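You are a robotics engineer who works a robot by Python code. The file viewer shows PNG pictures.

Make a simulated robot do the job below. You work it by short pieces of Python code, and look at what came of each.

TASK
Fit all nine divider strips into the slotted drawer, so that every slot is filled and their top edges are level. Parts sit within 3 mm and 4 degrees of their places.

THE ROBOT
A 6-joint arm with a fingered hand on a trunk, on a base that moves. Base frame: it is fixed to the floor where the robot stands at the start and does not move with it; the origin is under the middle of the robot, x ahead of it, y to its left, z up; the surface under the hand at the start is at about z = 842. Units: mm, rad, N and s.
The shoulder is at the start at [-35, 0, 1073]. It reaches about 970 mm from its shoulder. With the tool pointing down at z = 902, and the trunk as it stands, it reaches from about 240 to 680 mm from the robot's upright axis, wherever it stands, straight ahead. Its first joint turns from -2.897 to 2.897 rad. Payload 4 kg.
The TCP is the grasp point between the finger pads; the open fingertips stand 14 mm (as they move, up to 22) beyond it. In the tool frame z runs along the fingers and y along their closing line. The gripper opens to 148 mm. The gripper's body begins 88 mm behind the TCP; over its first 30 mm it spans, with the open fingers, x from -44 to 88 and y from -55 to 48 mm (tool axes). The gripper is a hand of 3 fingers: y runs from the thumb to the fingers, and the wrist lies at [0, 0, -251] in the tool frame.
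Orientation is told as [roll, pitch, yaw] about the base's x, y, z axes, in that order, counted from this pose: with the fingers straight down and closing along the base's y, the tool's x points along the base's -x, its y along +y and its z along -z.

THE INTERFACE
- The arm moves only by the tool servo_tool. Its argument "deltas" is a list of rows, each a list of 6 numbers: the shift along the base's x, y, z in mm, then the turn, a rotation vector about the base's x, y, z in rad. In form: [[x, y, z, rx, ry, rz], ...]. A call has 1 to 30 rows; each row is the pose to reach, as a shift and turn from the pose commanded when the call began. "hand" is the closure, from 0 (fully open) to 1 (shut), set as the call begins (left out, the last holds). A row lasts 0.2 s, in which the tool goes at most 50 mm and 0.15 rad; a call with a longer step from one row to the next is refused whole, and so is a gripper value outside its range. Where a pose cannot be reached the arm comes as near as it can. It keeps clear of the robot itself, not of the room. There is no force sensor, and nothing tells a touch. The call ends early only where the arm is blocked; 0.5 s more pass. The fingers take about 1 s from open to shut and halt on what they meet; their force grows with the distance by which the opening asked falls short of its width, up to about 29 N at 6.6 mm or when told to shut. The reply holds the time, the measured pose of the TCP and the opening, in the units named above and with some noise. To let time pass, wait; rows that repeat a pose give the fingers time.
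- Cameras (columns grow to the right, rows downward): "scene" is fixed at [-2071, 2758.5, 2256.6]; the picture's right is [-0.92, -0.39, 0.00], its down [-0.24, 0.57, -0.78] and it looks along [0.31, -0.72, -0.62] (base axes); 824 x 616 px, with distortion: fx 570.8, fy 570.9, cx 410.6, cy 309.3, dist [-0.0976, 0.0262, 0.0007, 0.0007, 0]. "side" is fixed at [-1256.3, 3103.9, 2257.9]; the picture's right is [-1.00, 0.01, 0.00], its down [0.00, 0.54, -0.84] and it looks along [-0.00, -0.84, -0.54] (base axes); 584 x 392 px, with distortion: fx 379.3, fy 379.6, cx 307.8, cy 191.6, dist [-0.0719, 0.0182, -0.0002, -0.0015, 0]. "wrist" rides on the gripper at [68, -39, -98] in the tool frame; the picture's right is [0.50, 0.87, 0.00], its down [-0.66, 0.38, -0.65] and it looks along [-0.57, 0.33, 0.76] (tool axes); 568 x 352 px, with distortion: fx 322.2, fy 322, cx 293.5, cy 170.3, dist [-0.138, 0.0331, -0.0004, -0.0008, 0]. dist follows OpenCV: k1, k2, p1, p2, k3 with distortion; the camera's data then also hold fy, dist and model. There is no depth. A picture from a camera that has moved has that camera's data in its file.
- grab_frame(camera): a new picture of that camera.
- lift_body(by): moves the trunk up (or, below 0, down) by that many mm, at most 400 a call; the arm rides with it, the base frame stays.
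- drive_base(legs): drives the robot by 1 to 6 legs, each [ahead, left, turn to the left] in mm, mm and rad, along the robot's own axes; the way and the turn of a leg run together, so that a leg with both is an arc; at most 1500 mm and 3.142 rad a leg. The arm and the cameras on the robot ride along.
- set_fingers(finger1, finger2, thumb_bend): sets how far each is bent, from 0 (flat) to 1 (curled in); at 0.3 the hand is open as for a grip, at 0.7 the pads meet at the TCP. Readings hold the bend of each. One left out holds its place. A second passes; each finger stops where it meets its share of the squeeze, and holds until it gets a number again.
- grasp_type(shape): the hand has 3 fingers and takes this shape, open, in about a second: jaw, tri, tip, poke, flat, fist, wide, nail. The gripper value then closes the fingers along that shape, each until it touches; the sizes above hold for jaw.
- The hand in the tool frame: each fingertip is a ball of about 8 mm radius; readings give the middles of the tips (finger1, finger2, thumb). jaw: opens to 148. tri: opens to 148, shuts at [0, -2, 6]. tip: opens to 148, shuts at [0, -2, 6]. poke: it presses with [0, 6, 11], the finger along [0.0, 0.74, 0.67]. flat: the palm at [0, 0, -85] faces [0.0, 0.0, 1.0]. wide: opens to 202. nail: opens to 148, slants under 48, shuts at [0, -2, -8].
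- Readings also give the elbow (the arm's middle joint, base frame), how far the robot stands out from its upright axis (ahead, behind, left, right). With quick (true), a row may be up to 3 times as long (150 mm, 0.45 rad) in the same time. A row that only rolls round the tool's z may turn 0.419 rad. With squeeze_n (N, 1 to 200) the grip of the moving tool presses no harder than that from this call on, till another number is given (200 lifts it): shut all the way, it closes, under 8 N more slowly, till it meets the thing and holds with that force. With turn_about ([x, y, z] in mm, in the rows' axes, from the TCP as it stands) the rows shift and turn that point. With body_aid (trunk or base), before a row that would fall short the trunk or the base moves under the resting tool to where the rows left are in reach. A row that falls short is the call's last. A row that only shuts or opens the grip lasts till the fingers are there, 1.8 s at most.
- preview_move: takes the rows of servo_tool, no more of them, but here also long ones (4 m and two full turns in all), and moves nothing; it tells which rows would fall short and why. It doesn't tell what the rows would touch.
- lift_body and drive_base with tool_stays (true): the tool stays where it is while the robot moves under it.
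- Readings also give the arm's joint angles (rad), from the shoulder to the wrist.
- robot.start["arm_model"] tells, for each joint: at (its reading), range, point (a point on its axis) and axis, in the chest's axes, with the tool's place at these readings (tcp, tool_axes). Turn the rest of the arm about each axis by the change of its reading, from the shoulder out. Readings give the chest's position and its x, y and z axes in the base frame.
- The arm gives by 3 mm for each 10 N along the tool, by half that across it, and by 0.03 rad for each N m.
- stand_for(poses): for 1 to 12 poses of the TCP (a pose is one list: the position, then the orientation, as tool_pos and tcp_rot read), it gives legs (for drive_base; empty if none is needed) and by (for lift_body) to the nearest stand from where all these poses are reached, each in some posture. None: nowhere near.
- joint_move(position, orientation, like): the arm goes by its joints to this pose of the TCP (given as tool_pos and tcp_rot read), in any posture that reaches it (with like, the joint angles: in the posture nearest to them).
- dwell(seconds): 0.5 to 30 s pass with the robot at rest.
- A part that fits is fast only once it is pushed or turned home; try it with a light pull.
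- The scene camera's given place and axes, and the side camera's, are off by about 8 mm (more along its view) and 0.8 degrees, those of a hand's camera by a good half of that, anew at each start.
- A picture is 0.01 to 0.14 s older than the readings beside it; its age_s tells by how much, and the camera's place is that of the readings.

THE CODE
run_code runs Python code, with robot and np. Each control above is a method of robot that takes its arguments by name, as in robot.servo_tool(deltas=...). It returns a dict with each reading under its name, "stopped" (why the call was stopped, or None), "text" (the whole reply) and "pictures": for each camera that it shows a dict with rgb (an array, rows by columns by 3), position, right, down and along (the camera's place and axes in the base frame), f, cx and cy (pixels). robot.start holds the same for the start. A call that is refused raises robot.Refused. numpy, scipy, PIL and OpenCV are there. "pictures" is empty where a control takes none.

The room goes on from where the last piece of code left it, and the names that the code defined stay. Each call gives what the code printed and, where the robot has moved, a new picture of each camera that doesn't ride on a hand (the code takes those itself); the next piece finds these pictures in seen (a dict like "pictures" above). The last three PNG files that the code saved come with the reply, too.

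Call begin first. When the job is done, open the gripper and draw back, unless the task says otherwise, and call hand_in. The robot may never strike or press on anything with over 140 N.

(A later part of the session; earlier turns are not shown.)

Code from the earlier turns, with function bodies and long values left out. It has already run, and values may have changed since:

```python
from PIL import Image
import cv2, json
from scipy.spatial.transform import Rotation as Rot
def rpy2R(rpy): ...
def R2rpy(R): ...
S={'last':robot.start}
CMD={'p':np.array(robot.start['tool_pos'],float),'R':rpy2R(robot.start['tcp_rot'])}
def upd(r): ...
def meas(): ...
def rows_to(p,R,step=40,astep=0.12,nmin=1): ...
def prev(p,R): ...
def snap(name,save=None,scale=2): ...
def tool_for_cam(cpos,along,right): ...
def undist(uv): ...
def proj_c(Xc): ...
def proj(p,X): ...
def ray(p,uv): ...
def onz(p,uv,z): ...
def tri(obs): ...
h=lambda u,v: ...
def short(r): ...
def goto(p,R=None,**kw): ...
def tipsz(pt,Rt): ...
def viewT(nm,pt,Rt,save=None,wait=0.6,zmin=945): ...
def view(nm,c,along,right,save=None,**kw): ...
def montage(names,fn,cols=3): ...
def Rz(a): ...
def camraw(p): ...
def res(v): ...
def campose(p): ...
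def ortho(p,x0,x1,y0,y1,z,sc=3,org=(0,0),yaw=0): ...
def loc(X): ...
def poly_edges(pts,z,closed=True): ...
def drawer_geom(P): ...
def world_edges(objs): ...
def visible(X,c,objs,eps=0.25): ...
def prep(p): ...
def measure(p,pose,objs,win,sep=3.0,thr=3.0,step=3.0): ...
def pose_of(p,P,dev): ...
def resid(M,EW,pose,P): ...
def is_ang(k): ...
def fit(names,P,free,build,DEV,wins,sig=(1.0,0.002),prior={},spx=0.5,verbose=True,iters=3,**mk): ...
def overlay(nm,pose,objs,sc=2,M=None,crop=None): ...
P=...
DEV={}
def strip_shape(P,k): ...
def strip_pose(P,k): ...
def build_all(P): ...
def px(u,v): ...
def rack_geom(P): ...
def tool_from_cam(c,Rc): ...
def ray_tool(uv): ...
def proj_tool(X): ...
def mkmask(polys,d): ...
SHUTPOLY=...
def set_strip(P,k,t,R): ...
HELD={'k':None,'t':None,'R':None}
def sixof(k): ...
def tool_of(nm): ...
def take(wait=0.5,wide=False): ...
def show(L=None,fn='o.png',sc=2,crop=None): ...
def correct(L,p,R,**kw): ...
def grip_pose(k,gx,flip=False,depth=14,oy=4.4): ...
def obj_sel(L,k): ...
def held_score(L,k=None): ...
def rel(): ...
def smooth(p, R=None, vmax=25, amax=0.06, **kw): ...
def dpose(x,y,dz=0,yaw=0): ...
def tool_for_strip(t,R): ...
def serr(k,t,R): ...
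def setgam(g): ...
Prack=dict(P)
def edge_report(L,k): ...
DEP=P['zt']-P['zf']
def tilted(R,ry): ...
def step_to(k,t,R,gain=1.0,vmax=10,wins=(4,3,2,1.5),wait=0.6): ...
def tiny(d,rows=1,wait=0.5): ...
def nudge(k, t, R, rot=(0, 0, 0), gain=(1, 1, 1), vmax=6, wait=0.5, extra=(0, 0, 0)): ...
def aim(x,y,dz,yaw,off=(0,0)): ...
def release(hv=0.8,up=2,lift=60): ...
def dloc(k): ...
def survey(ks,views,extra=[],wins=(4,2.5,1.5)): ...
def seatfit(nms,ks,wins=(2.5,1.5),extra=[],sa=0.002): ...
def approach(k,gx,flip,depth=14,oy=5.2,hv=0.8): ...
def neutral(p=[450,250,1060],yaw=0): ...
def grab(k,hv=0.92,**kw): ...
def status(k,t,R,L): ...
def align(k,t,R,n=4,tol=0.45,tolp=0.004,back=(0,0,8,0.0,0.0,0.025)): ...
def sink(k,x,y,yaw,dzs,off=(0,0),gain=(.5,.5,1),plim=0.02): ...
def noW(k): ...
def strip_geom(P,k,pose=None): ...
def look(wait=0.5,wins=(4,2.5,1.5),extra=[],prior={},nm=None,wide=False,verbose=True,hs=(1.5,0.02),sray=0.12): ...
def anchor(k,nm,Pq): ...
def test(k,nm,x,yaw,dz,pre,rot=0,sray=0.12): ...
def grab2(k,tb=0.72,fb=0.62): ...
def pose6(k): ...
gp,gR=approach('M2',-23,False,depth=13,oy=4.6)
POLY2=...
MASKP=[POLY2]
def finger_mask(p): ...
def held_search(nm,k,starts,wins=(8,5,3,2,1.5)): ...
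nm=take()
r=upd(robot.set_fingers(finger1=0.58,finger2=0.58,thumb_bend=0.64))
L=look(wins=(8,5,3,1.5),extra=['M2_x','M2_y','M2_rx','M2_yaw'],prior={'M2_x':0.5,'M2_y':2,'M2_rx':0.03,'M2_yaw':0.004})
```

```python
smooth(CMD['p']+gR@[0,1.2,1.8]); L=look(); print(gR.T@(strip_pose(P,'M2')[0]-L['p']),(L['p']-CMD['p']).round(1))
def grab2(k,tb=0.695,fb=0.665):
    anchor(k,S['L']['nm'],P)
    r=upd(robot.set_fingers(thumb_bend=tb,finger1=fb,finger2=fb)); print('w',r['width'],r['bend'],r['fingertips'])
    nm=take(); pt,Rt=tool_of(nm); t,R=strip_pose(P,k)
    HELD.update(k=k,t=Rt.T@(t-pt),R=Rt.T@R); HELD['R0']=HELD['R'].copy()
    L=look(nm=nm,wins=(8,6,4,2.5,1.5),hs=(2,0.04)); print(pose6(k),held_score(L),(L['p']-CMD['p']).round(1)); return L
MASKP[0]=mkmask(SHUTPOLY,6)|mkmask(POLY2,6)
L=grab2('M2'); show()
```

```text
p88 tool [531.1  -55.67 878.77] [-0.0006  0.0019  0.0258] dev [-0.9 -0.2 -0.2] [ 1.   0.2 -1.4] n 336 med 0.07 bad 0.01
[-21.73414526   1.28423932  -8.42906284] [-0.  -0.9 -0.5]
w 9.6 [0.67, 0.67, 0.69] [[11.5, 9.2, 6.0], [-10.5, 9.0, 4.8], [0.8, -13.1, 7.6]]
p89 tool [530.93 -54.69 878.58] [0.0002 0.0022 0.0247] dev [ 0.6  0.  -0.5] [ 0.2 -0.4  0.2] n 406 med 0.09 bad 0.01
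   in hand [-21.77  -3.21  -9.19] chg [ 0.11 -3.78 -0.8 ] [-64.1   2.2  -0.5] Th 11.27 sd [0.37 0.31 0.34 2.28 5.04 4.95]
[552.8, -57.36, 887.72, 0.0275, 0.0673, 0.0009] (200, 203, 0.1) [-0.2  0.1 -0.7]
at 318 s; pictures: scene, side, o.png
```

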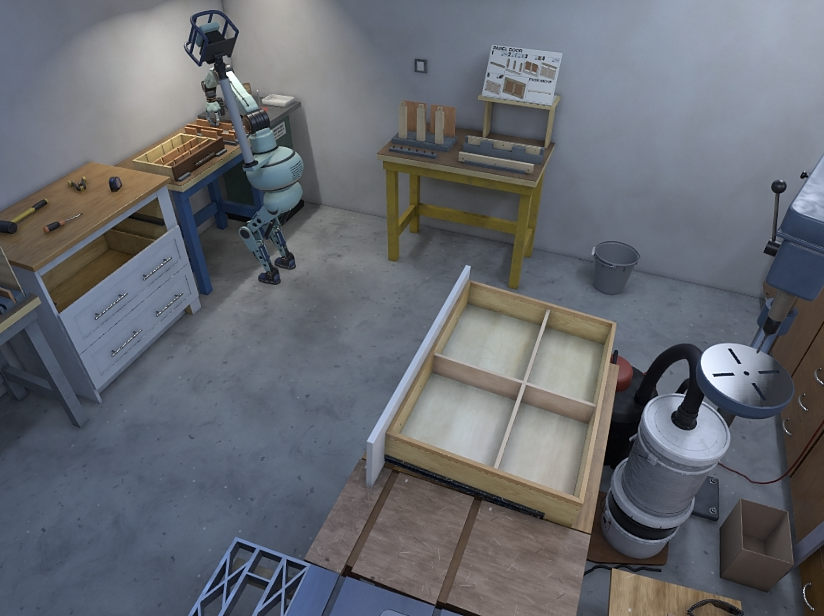

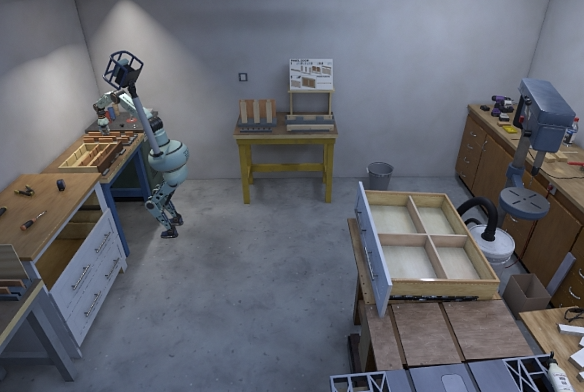

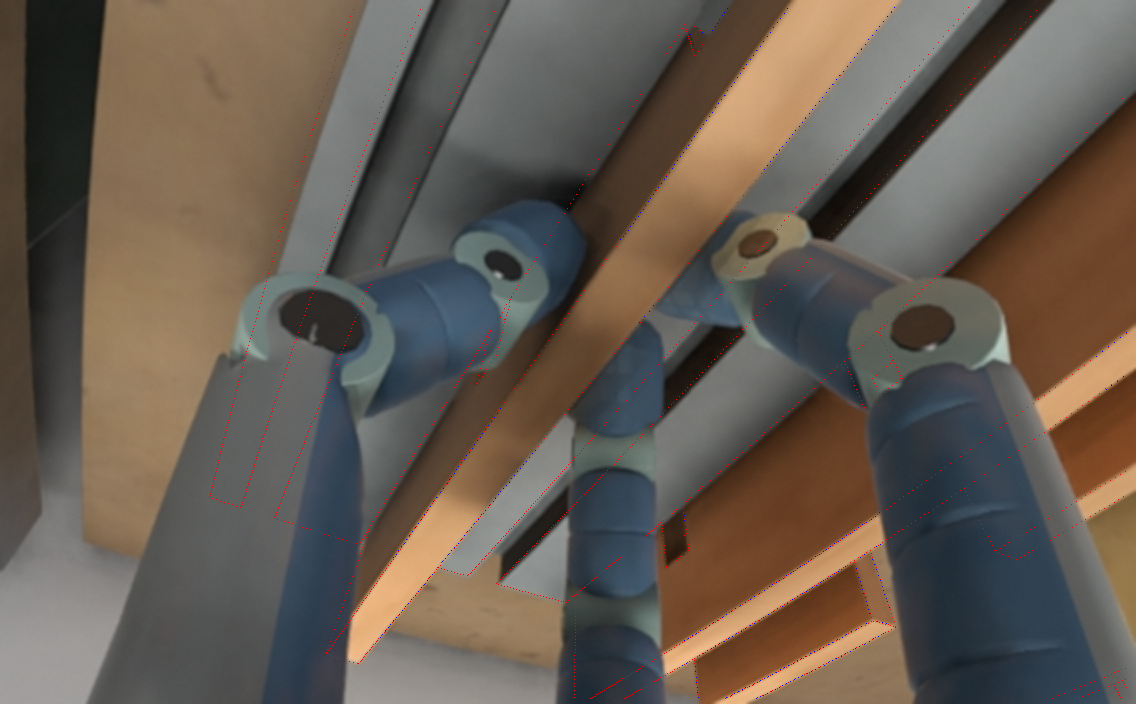

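```python
smooth(CMD['p']+gR@[0,4.2,0],vmax=2)
L=look(wins=(8,6,4,2.5,1.5),hs=(2,0.04)); print(pose6('M2'),held_score(L),S['last']['fingertips'])
smooth(CMD['p']+[0,0,8],vmax=4)
L=look(wins=(8,6,4,2.5,1.5),hs=(2,0.04)); print(pose6('M2'),held_score(L),S['last']['fingertips'])
show()
```

```text
p90 tool [530.2  -51.89 879.17] [-0.0003  0.002   0.0257] dev [0.  0.6 0.8] [ 0.7 -1.   0.9] n 408 med 0.08 bad 0.00
   in hand [-21.84  -2.59  -9.  ] chg [-0.07  0.62  0.2 ] [65.  -2.6  2.4] Th 11.28 sd [0.35 0.33 0.34 2.4  6.14 4.83]
[552.11, -53.91, 888.12, 0.0263, 0.0017, -0.0017] (203, 204, 0.05) [[12.4, 9.6, 6.1], [-10.1, 9.5, 5.1], [0.1, -14.3, 7.9]]
p91 tool [531.14 -51.04 887.03] [-0.0016  0.002   0.0263] dev [-1.   0.1 -0.2] [0.4 0.6 0.4] n 401 med 0.07 bad 0.03
   in hand [-23.06   0.38  -7.97] chg [-1.22  2.97  1.03] [62.5 56.4 -4.2] Th 11.32 sd [0.32 0.3  0.33 2.55 5.37 4.57]
[554.19, -50.04, 894.95, 0.0312, -0.0618, 0.0548] (166, 179, 0.05) [[18.8, 11.7, 7.5], [-20.8, 12.7, 8.8], [-0.6, -10.6, 6.0]]
at 321 s; pictures: scene, side, o.png
```

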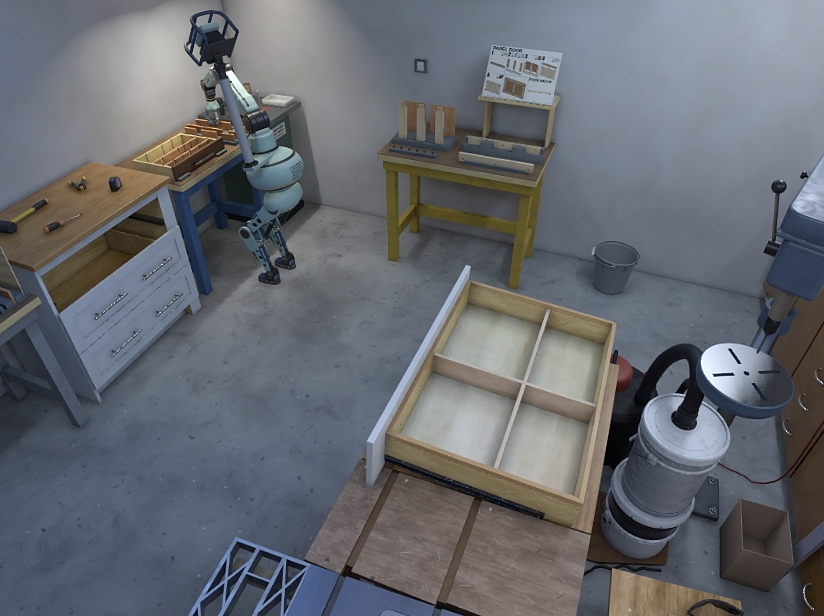

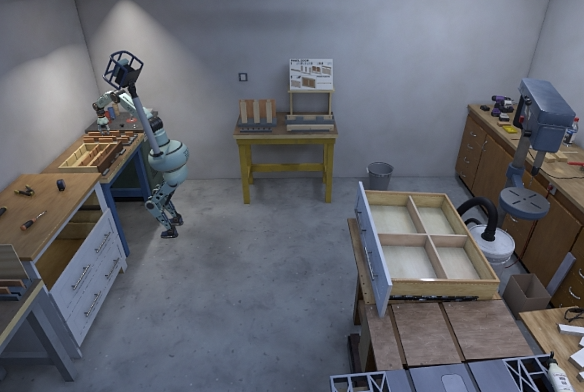

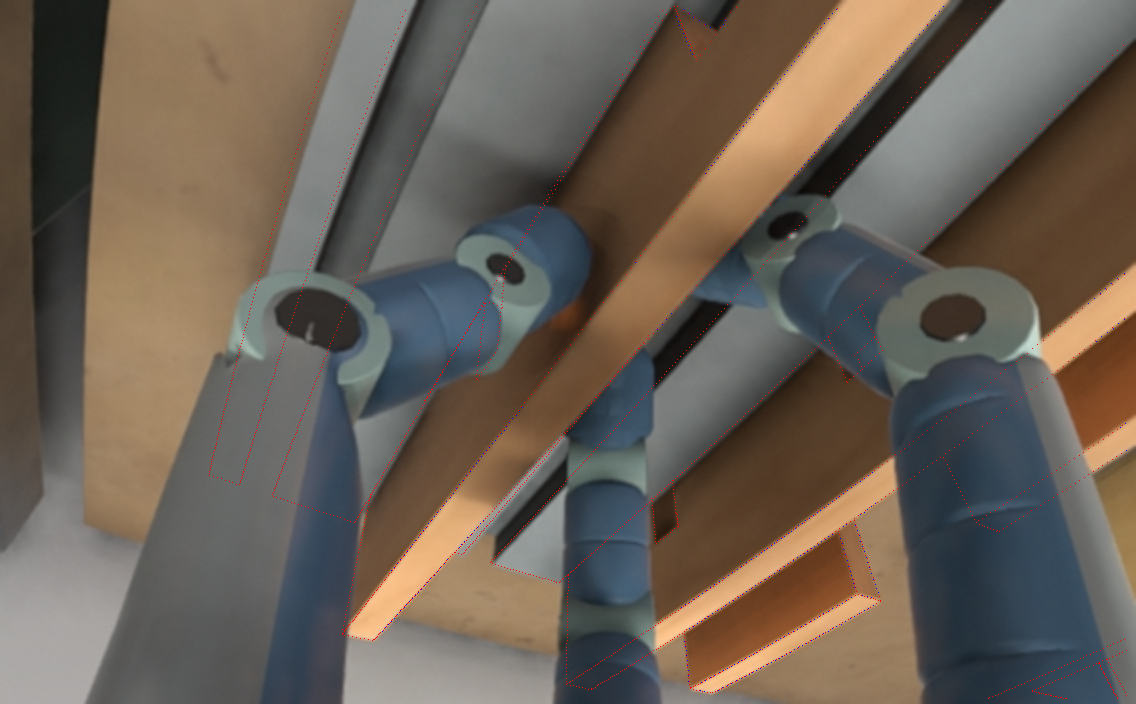

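```python
print(S['last']['bend'],S['last']['width'])
smooth(CMD['p']+[0,0,4],vmax=2)
L=look(wins=(8,6,4,2.5,1.5),hs=(2,0.04),sray=0.5); print(pose6('M2'),held_score(L),S['last']['fingertips'],S['last']['bend'])
```

```text
[0.62, 0.6, 0.68] 14.9
p92 tool [531.58 -51.17 890.66] [0.0025 0.0027 0.0256] dev [-0.8  0.8 -0.6] [ 0.1 -0.3  0.6] n 384 med 0.09 bad 0.09
   in hand [-28.41  -4.37 -10.4 ] chg [-5.36 -4.76 -2.43] [-86.  148.4 -42.2] Th 11.69 sd [0.32 0.38 0.64 2.31 5.51 4.84]
[560.12, -54.84, 900.98, 0.0798, 0.0329, 0.2011] (112, 159, 0.1) [[21.1, 8.9, 7.8], [-24.1, 8.5, 10.3], [0.4, -13.0, 6.3]] [0.61, 0.59, 0.67]
at 323 s; pictures: scene, side
```

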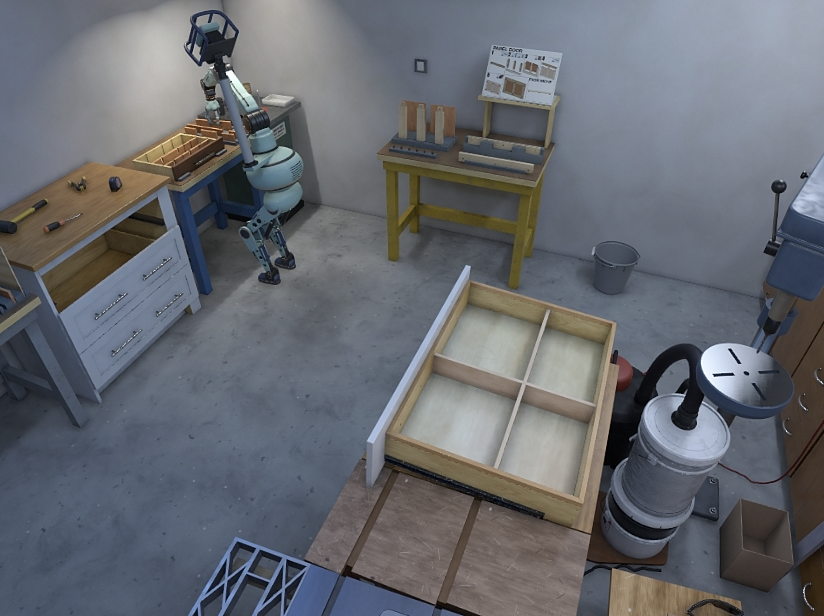

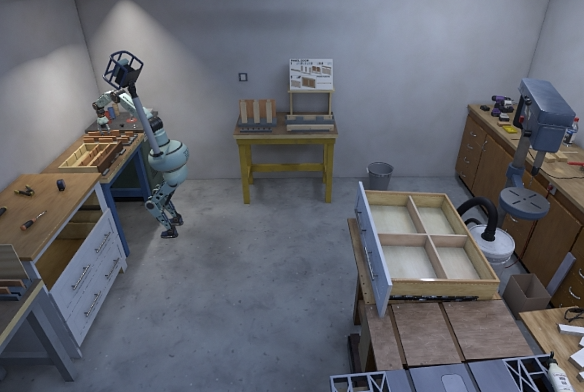

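```python
show(); print((L['p']-CMD['p']).round(1))
s=robot.grab_frame(camera='side')['pictures']['side']['rgb']; s2=robot.grab_frame(camera='scene')['pictures']['scene']['rgb']
Image.fromarray(np.hstack([cv2.resize(s[100:160,70:150],None,fx=10,fy=10,interpolation=cv2.INTER_CUBIC),cv2.resize(s2[85:160,170:270],None,fx=8,fy=8,interpolation=cv2.INTER_CUBIC)])).save('z.png')
```

```text
[ 0.6 -0.6 -0.6]
at 323 s; pictures: o.png, z.png
```

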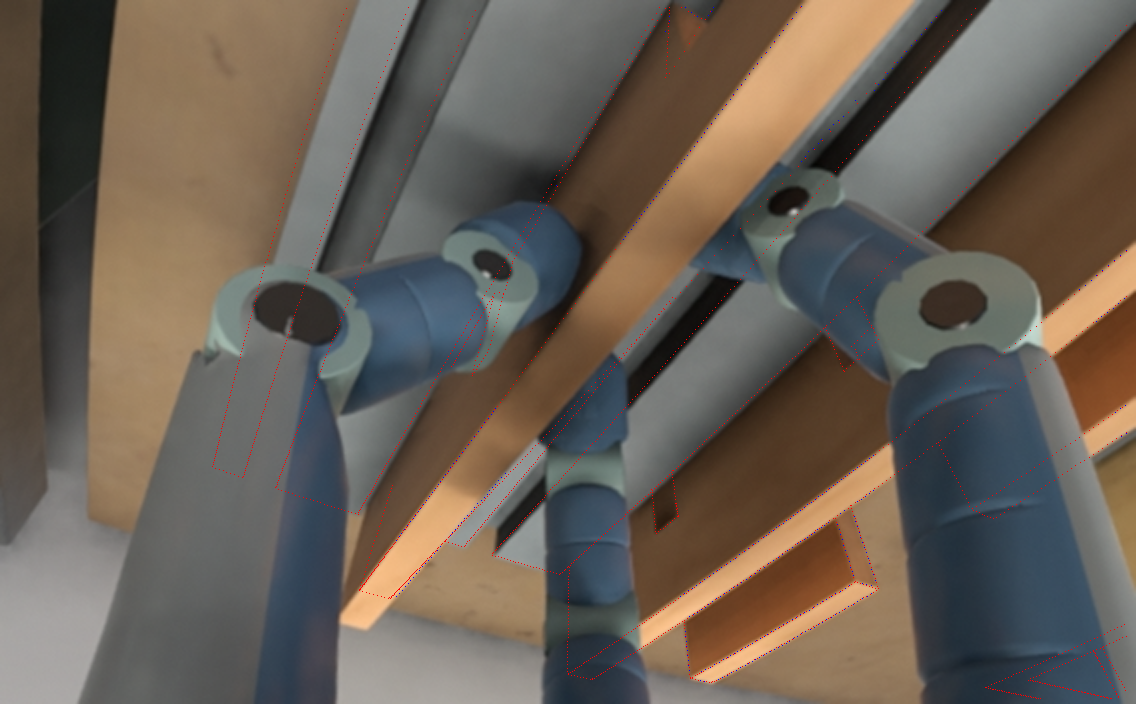

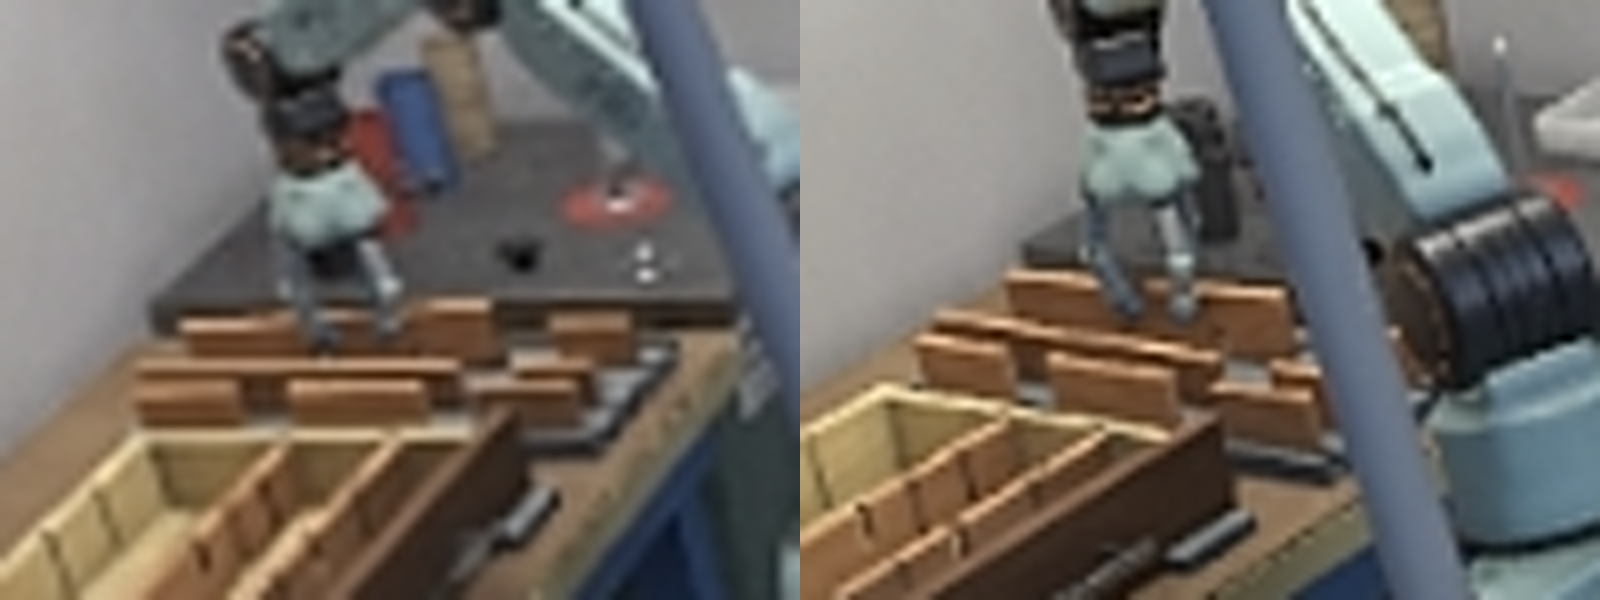

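```python
smooth(CMD['p']+[0,0,-12],vmax=3)
print(S['last']['fingertips'],S['last']['tool_pos'],CMD['p'])
r=upd(robot.servo_tool(deltas=[[0]*6]*4,hand=0.76)); print(r['fingertips'])
HELD['k']=None; MASKP[0]=mkmask(SHUTPOLY,22)
for q in sixof('M2'): P[q]=Prack[q]
smooth(CMD['p']+[0,0,26],vmax=8)
ex=['M2_x','M2_y','M2_z','M2_rx','M2_ry','M2_yaw']
L=look(wins=(8,5,3,1.5),extra=ex,prior={'M2_x':3,'M2_y':1,'M2_z':.5,'M2_rx':0.01,'M2_ry':.005,'M2_yaw':0.004}); print(pose6('M2'))
show()
```

```text
[[22.5, 8.3, 8.3], [-24.1, 7.3, 8.8], [0.0, -17.0, 9.2]] [531.8, -50.6, 882.0] [530.99382426 -50.5604855  879.26797785]
[[22.5, 11.9, 6.2], [-23.4, 12.2, 5.9], [-0.2, -27.2, 5.6]]
p93 tool [529.89 -51.5  905.19] [0.0003 0.0016 0.0254] dev [ 0.7 -0.9 -0.2] [-0.2 -0.6 -0.1] n 344 med 0.05 bad 0.00
[552.25, -53.07, 887.14, 0.0272, -0.0068, 0.0002]
at 329 s; pictures: scene, side, o.png
```

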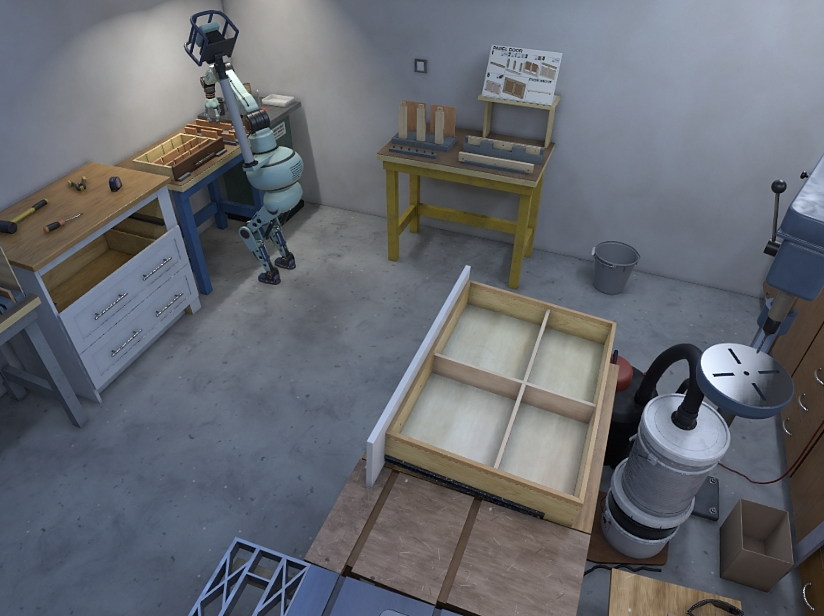

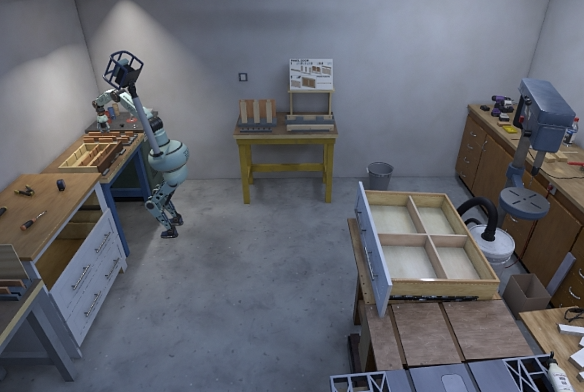

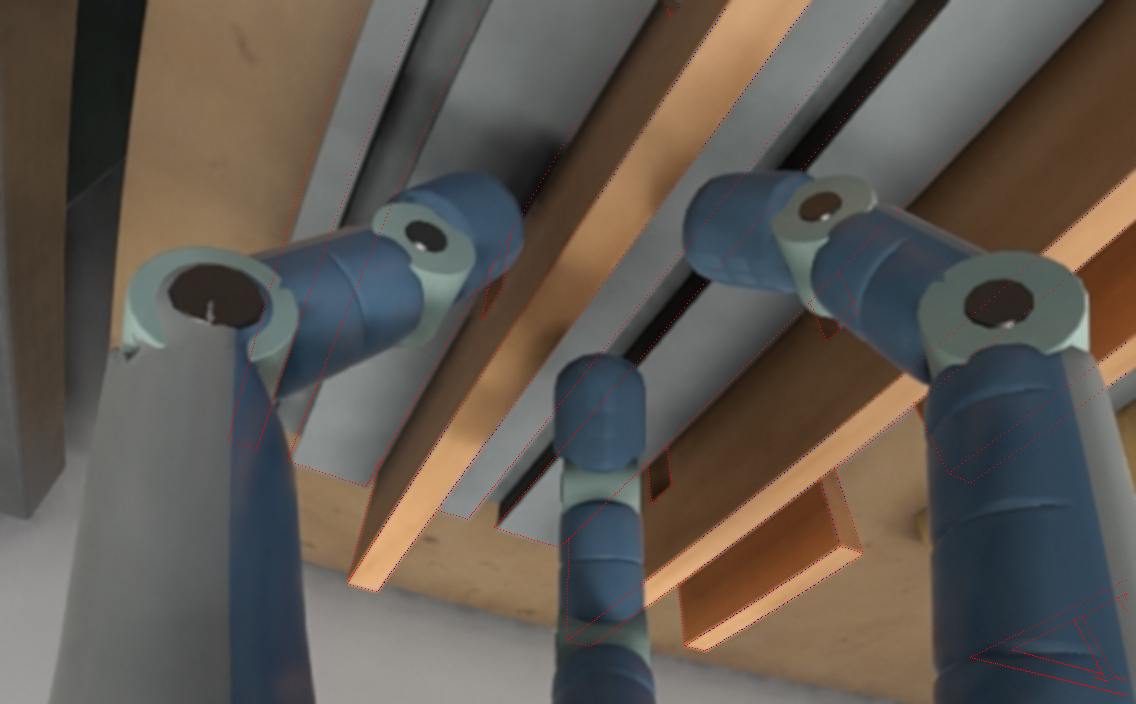

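```python
P['M2_rx']=0;P['M2_ry']=0
upd(robot.servo_tool(deltas=[[0]*6]*4,hand=0.8))
POLY3=[[(28,352),(82,180),(86,150),(105,131),(135,129),(160,135),(212,122),(216,110),(250,97),(275,102),(285,125),(275,150),(258,160),(238,182),(215,186),(162,205),(166,260),(164,352)],
[(277,352),(282,205),(282,190),(312,163),(345,120),(360,112),(385,112),(395,122),(440,140),(475,142),(495,160),(496,182),(568,340),(568,352),(456,352),(428,208),(372,178),(356,171),(335,170),(336,200),(332,215),(335,352)]]
M_OPEN=mkmask(SHUTPOLY,9)|mkmask([[(18,352),(68,178),(72,150),(90,128),(120,124),(145,128),(195,118),(205,103),(240,90),(262,98),(272,120),(262,145),(245,158),(222,178),(148,200),(160,352)],[(334,115),(345,92),(410,90),(430,106),(480,127),(515,130),(534,150),(534,178),(568,230),(568,352),(465,352),(455,195),(400,160),(340,140)]],4)
M_HOLD=mkmask(POLY3,5)
def grab(k,hv=0.92,**kw):
    anchor(k,S['L']['nm'],P)
    r=upd(robot.servo_tool(deltas=[[0]*6]*4,hand=hv,**kw)); print('w',r['width'],r['bend'],r['fingertips'])
    MASKP[0]=M_HOLD
    nm=take(); pt,Rt=tool_of(nm); t,R=strip_pose(P,k)
    HELD.update(k=k,t=Rt.T@(t-pt),R=Rt.T@R); HELD['R0']=HELD['R'].copy()
    L=look(nm=nm,wins=(6,4,2.5,1.5)); print(pose6(k),held_score(L),(L['p']-CMD['p']).round(1)); return L
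def approach(k,gx,flip,depth=14,oy=5.8,high=True):
    MASKP[0]=M_OPEN
    gp,gR=grip_pose(k,gx,flip,depth,oy)
    t=prev(gp,gR)
    if 'every row' not in t: print(t)
    if high: smooth([gp[0],gp[1],max(CMD['p'][2],990)],gR,vmax=45,amax=0.14)
    smooth(gp+[0,0,32],gR,vmax=35)
    L=look(); print('err',(L['p']-gp-[0,0,32]).round(2))
    d=gp+[0,0,32]-L['p']; rv=Rot.from_matrix(gR@L['R'].T).as_rotvec(); rv=np.where(np.abs(rv)>0.006,rv*.6,0)
    smooth(CMD['p']+d+[0,0,-8],Rot.from_rotvec(rv).as_matrix()@CMD['R'])
    L=look(); e=L['p']-gp-[0,0,24]; print('err',e.round(2))
    assert np.abs(e).max()<2.5
    smooth(CMD['p']-e*.6+[0,0,-24],vmax=10)
    L=look(); e=L['p']-gp; print('err',e.round(2))
    return gp,gR
gp,gR=approach('M2',-2,False,depth=12,high=False)
L=grab('M2')
smooth(CMD['p']+[0,0,7],vmax=3)
L=look(wins=(6,4,2.5,1.5)); print(pose6('M2'),held_score(L),S['last']['fingertips']); show()
```

```text
p94 tool [548.69 -49.13 912.64] [-0.0002  0.0017  0.0259] dev [ 1.   0.2 -0.6] [ 0.7 -0.   0.2] n 467 med 0.06 bad 0.00
err [-1.41 -1.81 -0.5 ]
p95 tool [551.18 -46.99 905.5 ] [0.0001 0.0013 0.0256] dev [0.6 0.9 0.6] [ 1.1 -0.   1.7] n 468 med 0.07 bad 0.00
err [1.09 0.34 0.36]
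p96 tool [550.28 -47.1  881.46] [0.0011 0.002  0.0258] dev [-0.   0.2  0.8] [-0.5 -0.1 -0.3] n 442 med 0.07 bad 0.02
err [0.18 0.22 0.32]
w 18.5 [0.72, 0.72, 0.64] [[5.2, 6.6, 1.2], [-4.6, 6.0, 2.8], [0.6, -16.1, 4.8]]
p97 tool [550.55 -47.25 880.74] [0.     0.0022 0.0257] dev [0.1 0.3 0.5] [-0.3 -0.1 -0.2] n 525 med 0.09 bad 0.03
   in hand [-1.92 -4.73 -6.24] chg [-0.29  1.28  0.  ] [16.3 -0.3  0.3] Th 11.50 sd [0.57 0.3  0.45 1.85 3.78 3.93]
[552.6, -51.93, 886.97, 0.0262, -0.0155, -0.0003] (263, 278, 0.07) [-0.3 -1.5 -0.7]
p98 tool [550.57 -46.68 888.01] [-0.0039  0.0017  0.0248] dev [ 0.2 -0.5 -0.7] [ 0.2 -0.7  0.8] n 541 med 0.08 bad 0.03
   in hand [-2.13 -4.6  -6.35] chg [-0.21  0.13 -0.11] [16.1  9.1 -0.3] Th 11.50 sd [0.5  0.25 0.43 1.86 3.49 3.91]
[552.83, -51.2, 894.37, 0.0256, -0.0354, 0.0083] (266, 282, 0.08) [[5.2, 6.6, 1.2], [-4.6, 6.0, 2.8], [0.6, -16.1, 4.8]]
at 338 s; pictures: scene, side, o.png
```

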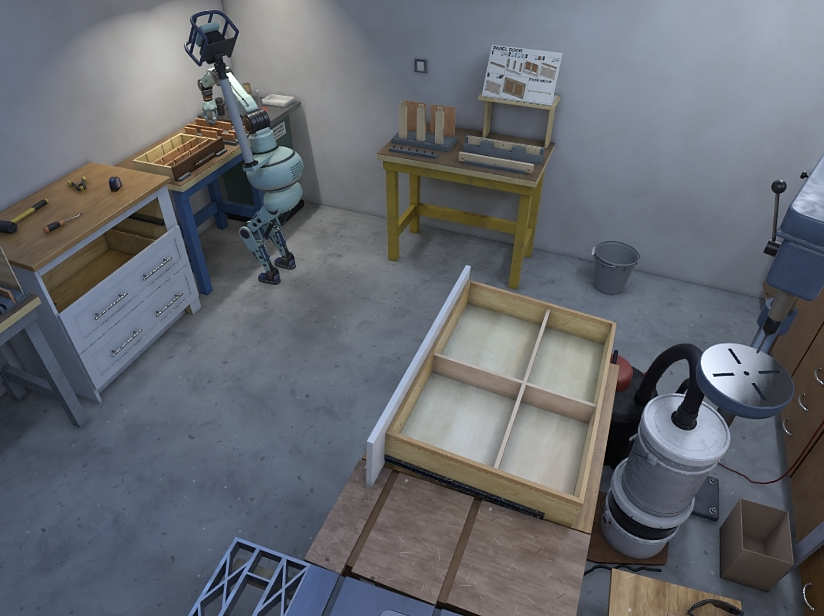

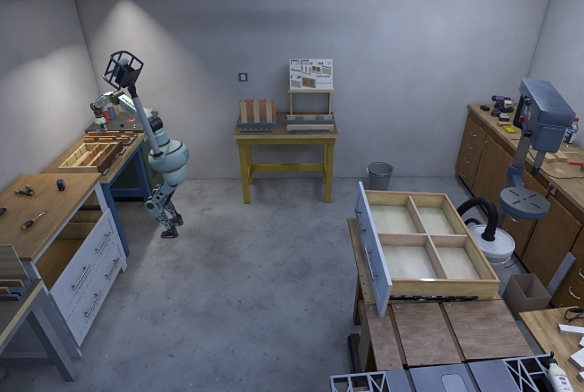

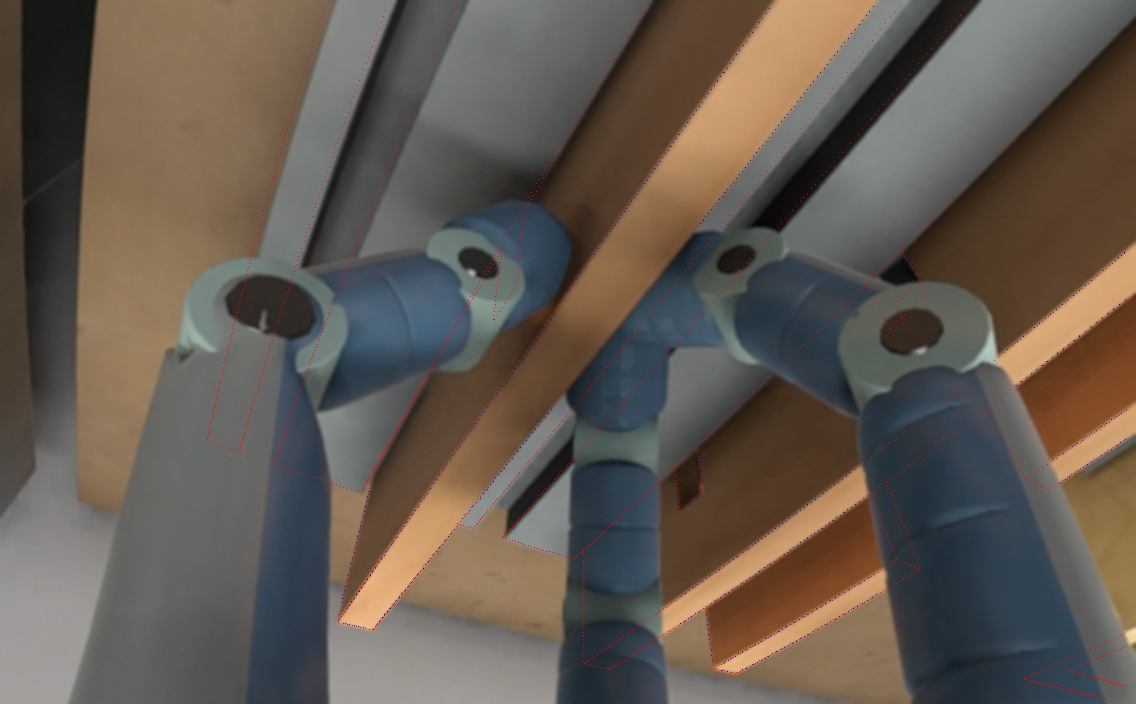

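```python
smooth(CMD['p']+[0,0,20],vmax=7)
L=look(wins=(8,6,4,2.5,1.5)); print(pose6('M2'),held_score(L),S['last']['fingertips'])
smooth(CMD['p']+[0,0,85])
XM,Y2,Y4=140.4,174.9,314.8
t,R=dpose(XM,Y2,DEP+25,0); pt,Rt=tool_for_strip(t,R); print(pt,R2rpy(Rt))
smooth([pt[0],pt[1],CMD['p'][2]],Rt,vmax=35)
smooth(pt,Rt)
L=look(wait=0.8,wins=(8,6,4,2.5,1.5)); print(held_score(L)); serr('M2',t,R); show()
```

```text
p99 tool [550.6  -46.11 908.63] [-0.0005  0.0027  0.0265] dev [ 0.6  0.1 -0.1] [ 0.6 -0.4  0. ] n 642 med 0.08 bad 0.02
   in hand [-2.23 -4.88 -6.43] chg [-0.1  -0.28 -0.08] [-27.7  -2.   -3.1] Th 11.46 sd [0.44 0.2  0.37 1.38 1.88 3.21]
[552.98, -50.92, 915.05, 0.0305, -0.0044, 0.0072] (324, 337, 0.08) [[5.2, 6.6, 1.2], [-4.6, 6.0, 2.8], [-0.5, -15.5, 3.2]]
[453.46234847 384.45787719 973.6256385 ] [ 0.00389927 -0.00451678  0.02398625]
p100 tool [452.63 384.34 974.43] [ 0.006  -0.0046  0.0252] dev [-0.4 -0.1  1.1] [ 0.3 -1.1  2. ] n 991 med 0.14 bad 0.04
   in hand [-1.76 -4.88 -5.96] chg [ 0.47 -0.01  0.47] [-9.9 -0.6 -1.7] Th 11.41 sd [0.39 0.14 0.31 1.18 1.41 3.04]
(285, 308, 0.09)
   M2 err [-1.3  -0.11  0.33] [12.  -0.8  3. ] bottom ends [-1.25  0.18  0.22] [-1.25  1.04  0.44]
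at 347 s; pictures: scene, side, o.png
```

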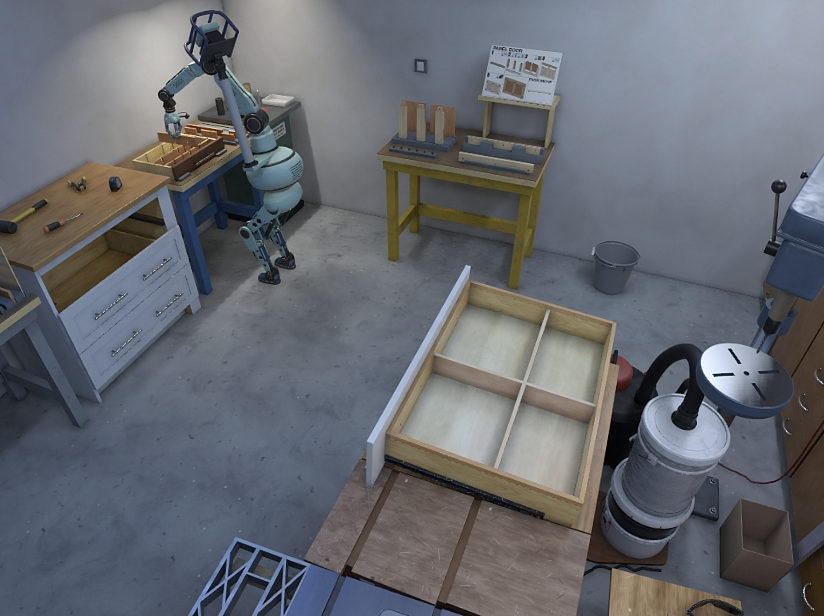

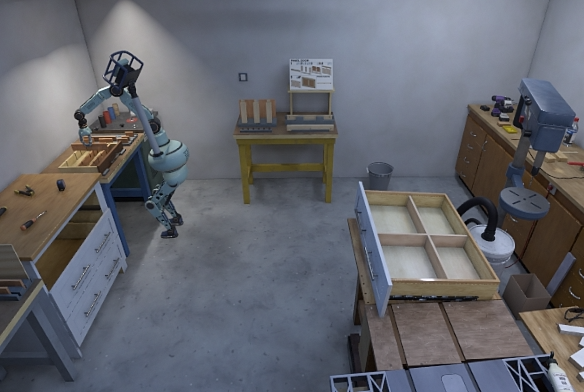

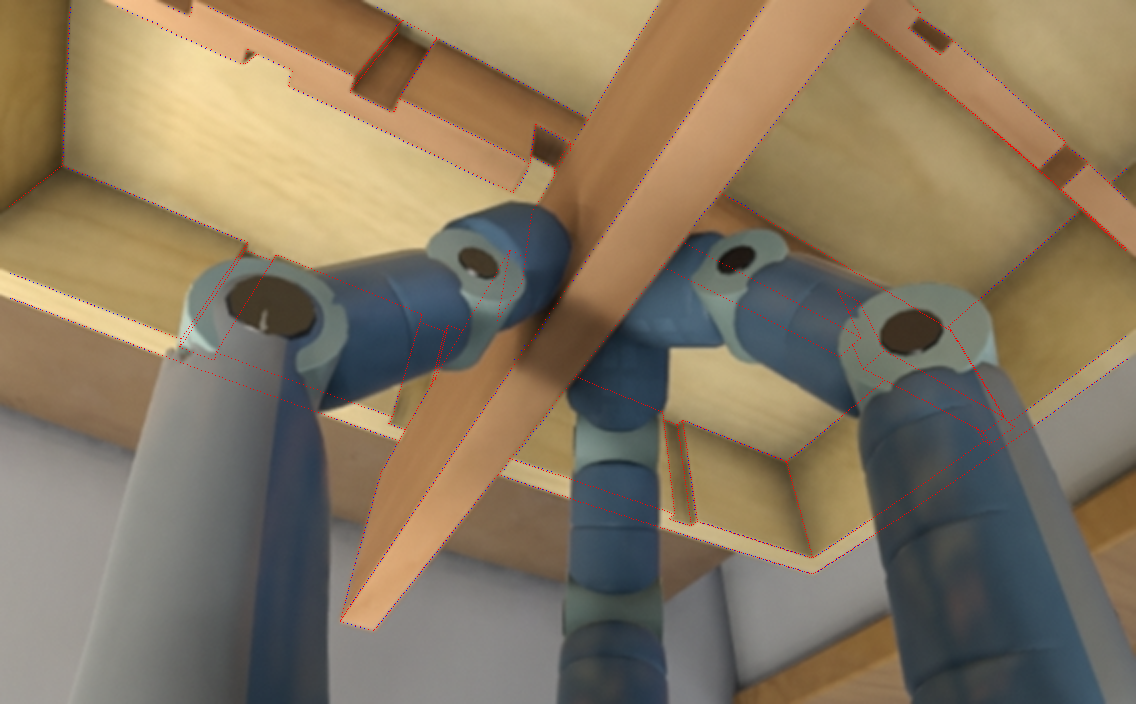

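```python
HELD['R0']=HELD['R'].copy()
t,R=dpose(XM,Y2,DEP+9,0)
align('M2',t,R,n=4,tol=0.35,back=(0,0,8,0,0,0.025))
for dz,g in ((DEP+4,(.8,.7,1)),(DEP+1.5,(.6,.6,1)),(DEP-4,(.5,.5,1))):
    t,R=dpose(XM,Y2,dz,0); e,rv,ends=nudge('M2',t,R,gain=g)
show(sc=3,crop=(140,400,50,352))
```

```text
p101 inhand [-1.59 -4.84 -5.84] [ 0.1 -1.2  0.3] (287, 317, 0.1) true-cmd [-0.9 -0.9  0.5] [1.8 1.6 2.6]
   M2 err [-0.23 -0.71 -0.45] [-0.4  0.4  1.1] bottom ends [-0.25 -0.89 -0.39] [-0.25 -0.57 -0.5 ]
p102 inhand [-1.66 -4.86 -5.88] [-0.  -0.7  0.1] (285, 317, 0.11) true-cmd [-1.3 -2.4  0.4] [2.2 2.8 2.6]
   M2 err [-0.46 -1.67 -0.11] [0.4 1.8 0.4] bottom ends [-0.57 -1.7   0.15] [-0.57 -1.59 -0.37]
p103 inhand [-1.67 -4.87 -5.89] [-0.3 -0.3 -0.1] (287, 317, 0.1) true-cmd [-0.8 -1.5  0.5] [-5.4  1.7  3.5]
   M2 err [0.47 0.61 0.12] [-7.2 -0.2  1.2] bottom ends [0.48 0.   0.1 ] [0.48 0.35 0.15]
p104 inhand [-1.68 -4.86 -5.89] [-0.3 -0.3 -0.1] (289, 321, 0.1) true-cmd [-1.4 -1.2  0.6] [-1.2 -2.4  2.8]
   M2 err [-0.54  0.38  0.14] [ 2.6 -4.2 -0.4] bottom ends [-0.29  0.6  -0.46] [-0.29  0.47  0.74]
p105 cmd [ 0.23 -0.37 -5.14] inhand [-1.63 -4.85 -5.84] [-0.3 -0.6  0. ] (285, 320, 0.1) true-cmd [-1.5 -1.3  0.7] [-1.3 -2.1  3. ]
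   M2 err [-0.43 -0.05  0.  ] [ 2.6 -4.3 -0.4] bottom ends [-0.18  0.16 -0.61] [-0.18  0.05  0.62]
p106 cmd [ 0.11 -0.06 -2.51] inhand [-1.63 -4.85 -5.85] [-0.2 -0.5 -0. ] (283, 317, 0.11) true-cmd [-1.1 -2.1  0.3] [-1.3 -2.4  3.1]
   M2 err [ 0.06 -0.91 -0.41] [ 2.6 -4.5 -0.3] bottom ends [ 0.33 -0.72 -1.05] [ 0.32 -0.79  0.23]
p107 cmd [-0.16  0.38 -5.09] inhand [-1.65 -4.86 -5.86] [-0.3 -0.4 -0.1] (282, 313, 0.1) true-cmd [-1.  -1.4  0.1] [-1.  -2.5  3.2]
   M2 err [-0.    0.12 -0.13] [ 2.8 -4.4 -0.1] bottom ends [ 0.26  0.3  -0.76] [0.26 0.28 0.5 ]
at 360 s; pictures: scene, side, o.png
```

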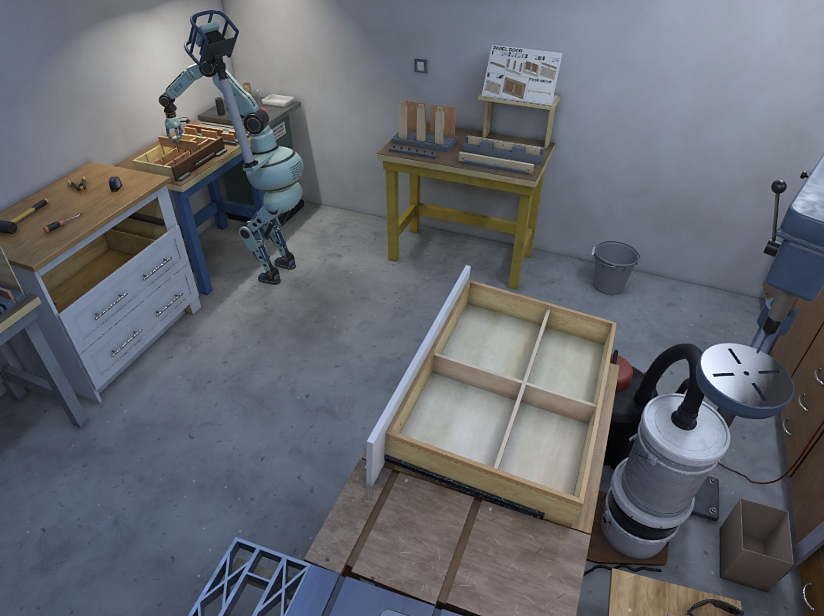

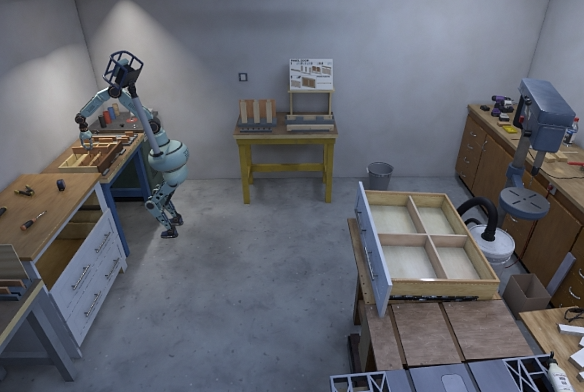

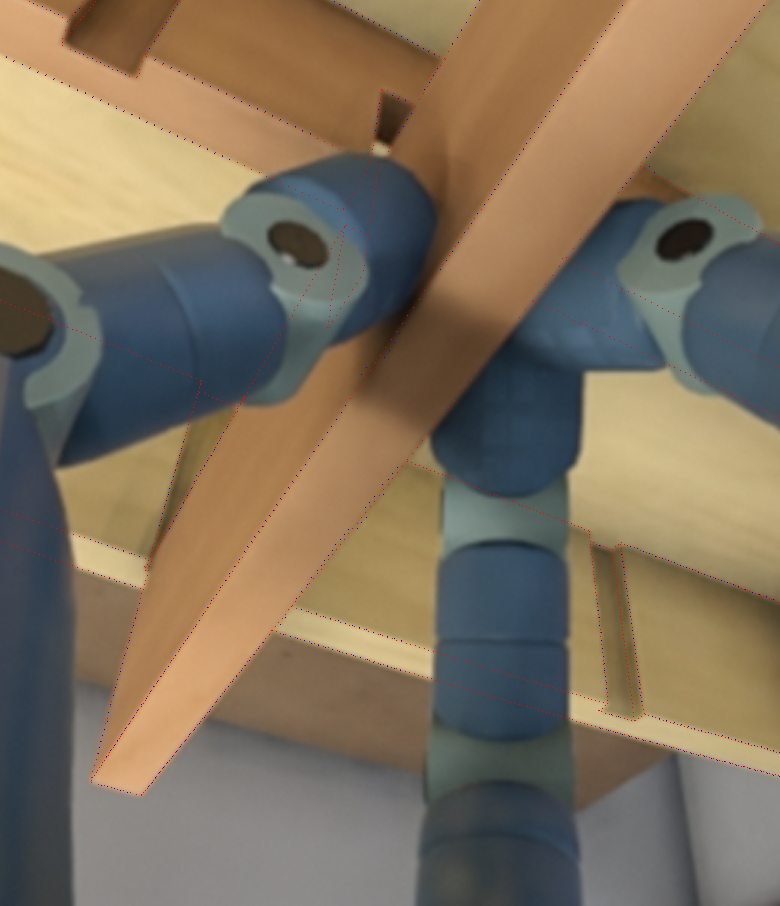

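```python
ok=sink('M2',XM,Y2,0,[DEP-12,DEP-22,34,31.5,26,20,14,9],gain=(.5,.5,1),plim=0.016)
show()
```

```text
p108 cmd [-0.13 -0.14 -7.87] inhand [-1.51 -4.88 -6.09] [  1.8 -34.2   0.3] (286, 317, 0.1) true-cmd [-2.  -0.8  0.5] [-1.2 -3.2  2.2]
   M2 err [-1.21  0.57  0.56] [  0.4 -38.9  -1.3] bottom ends [ 1.22  0.78 -4.99] [1.   0.4  6.19]
CHECK
at 362 s; pictures: scene, side, o.png
```

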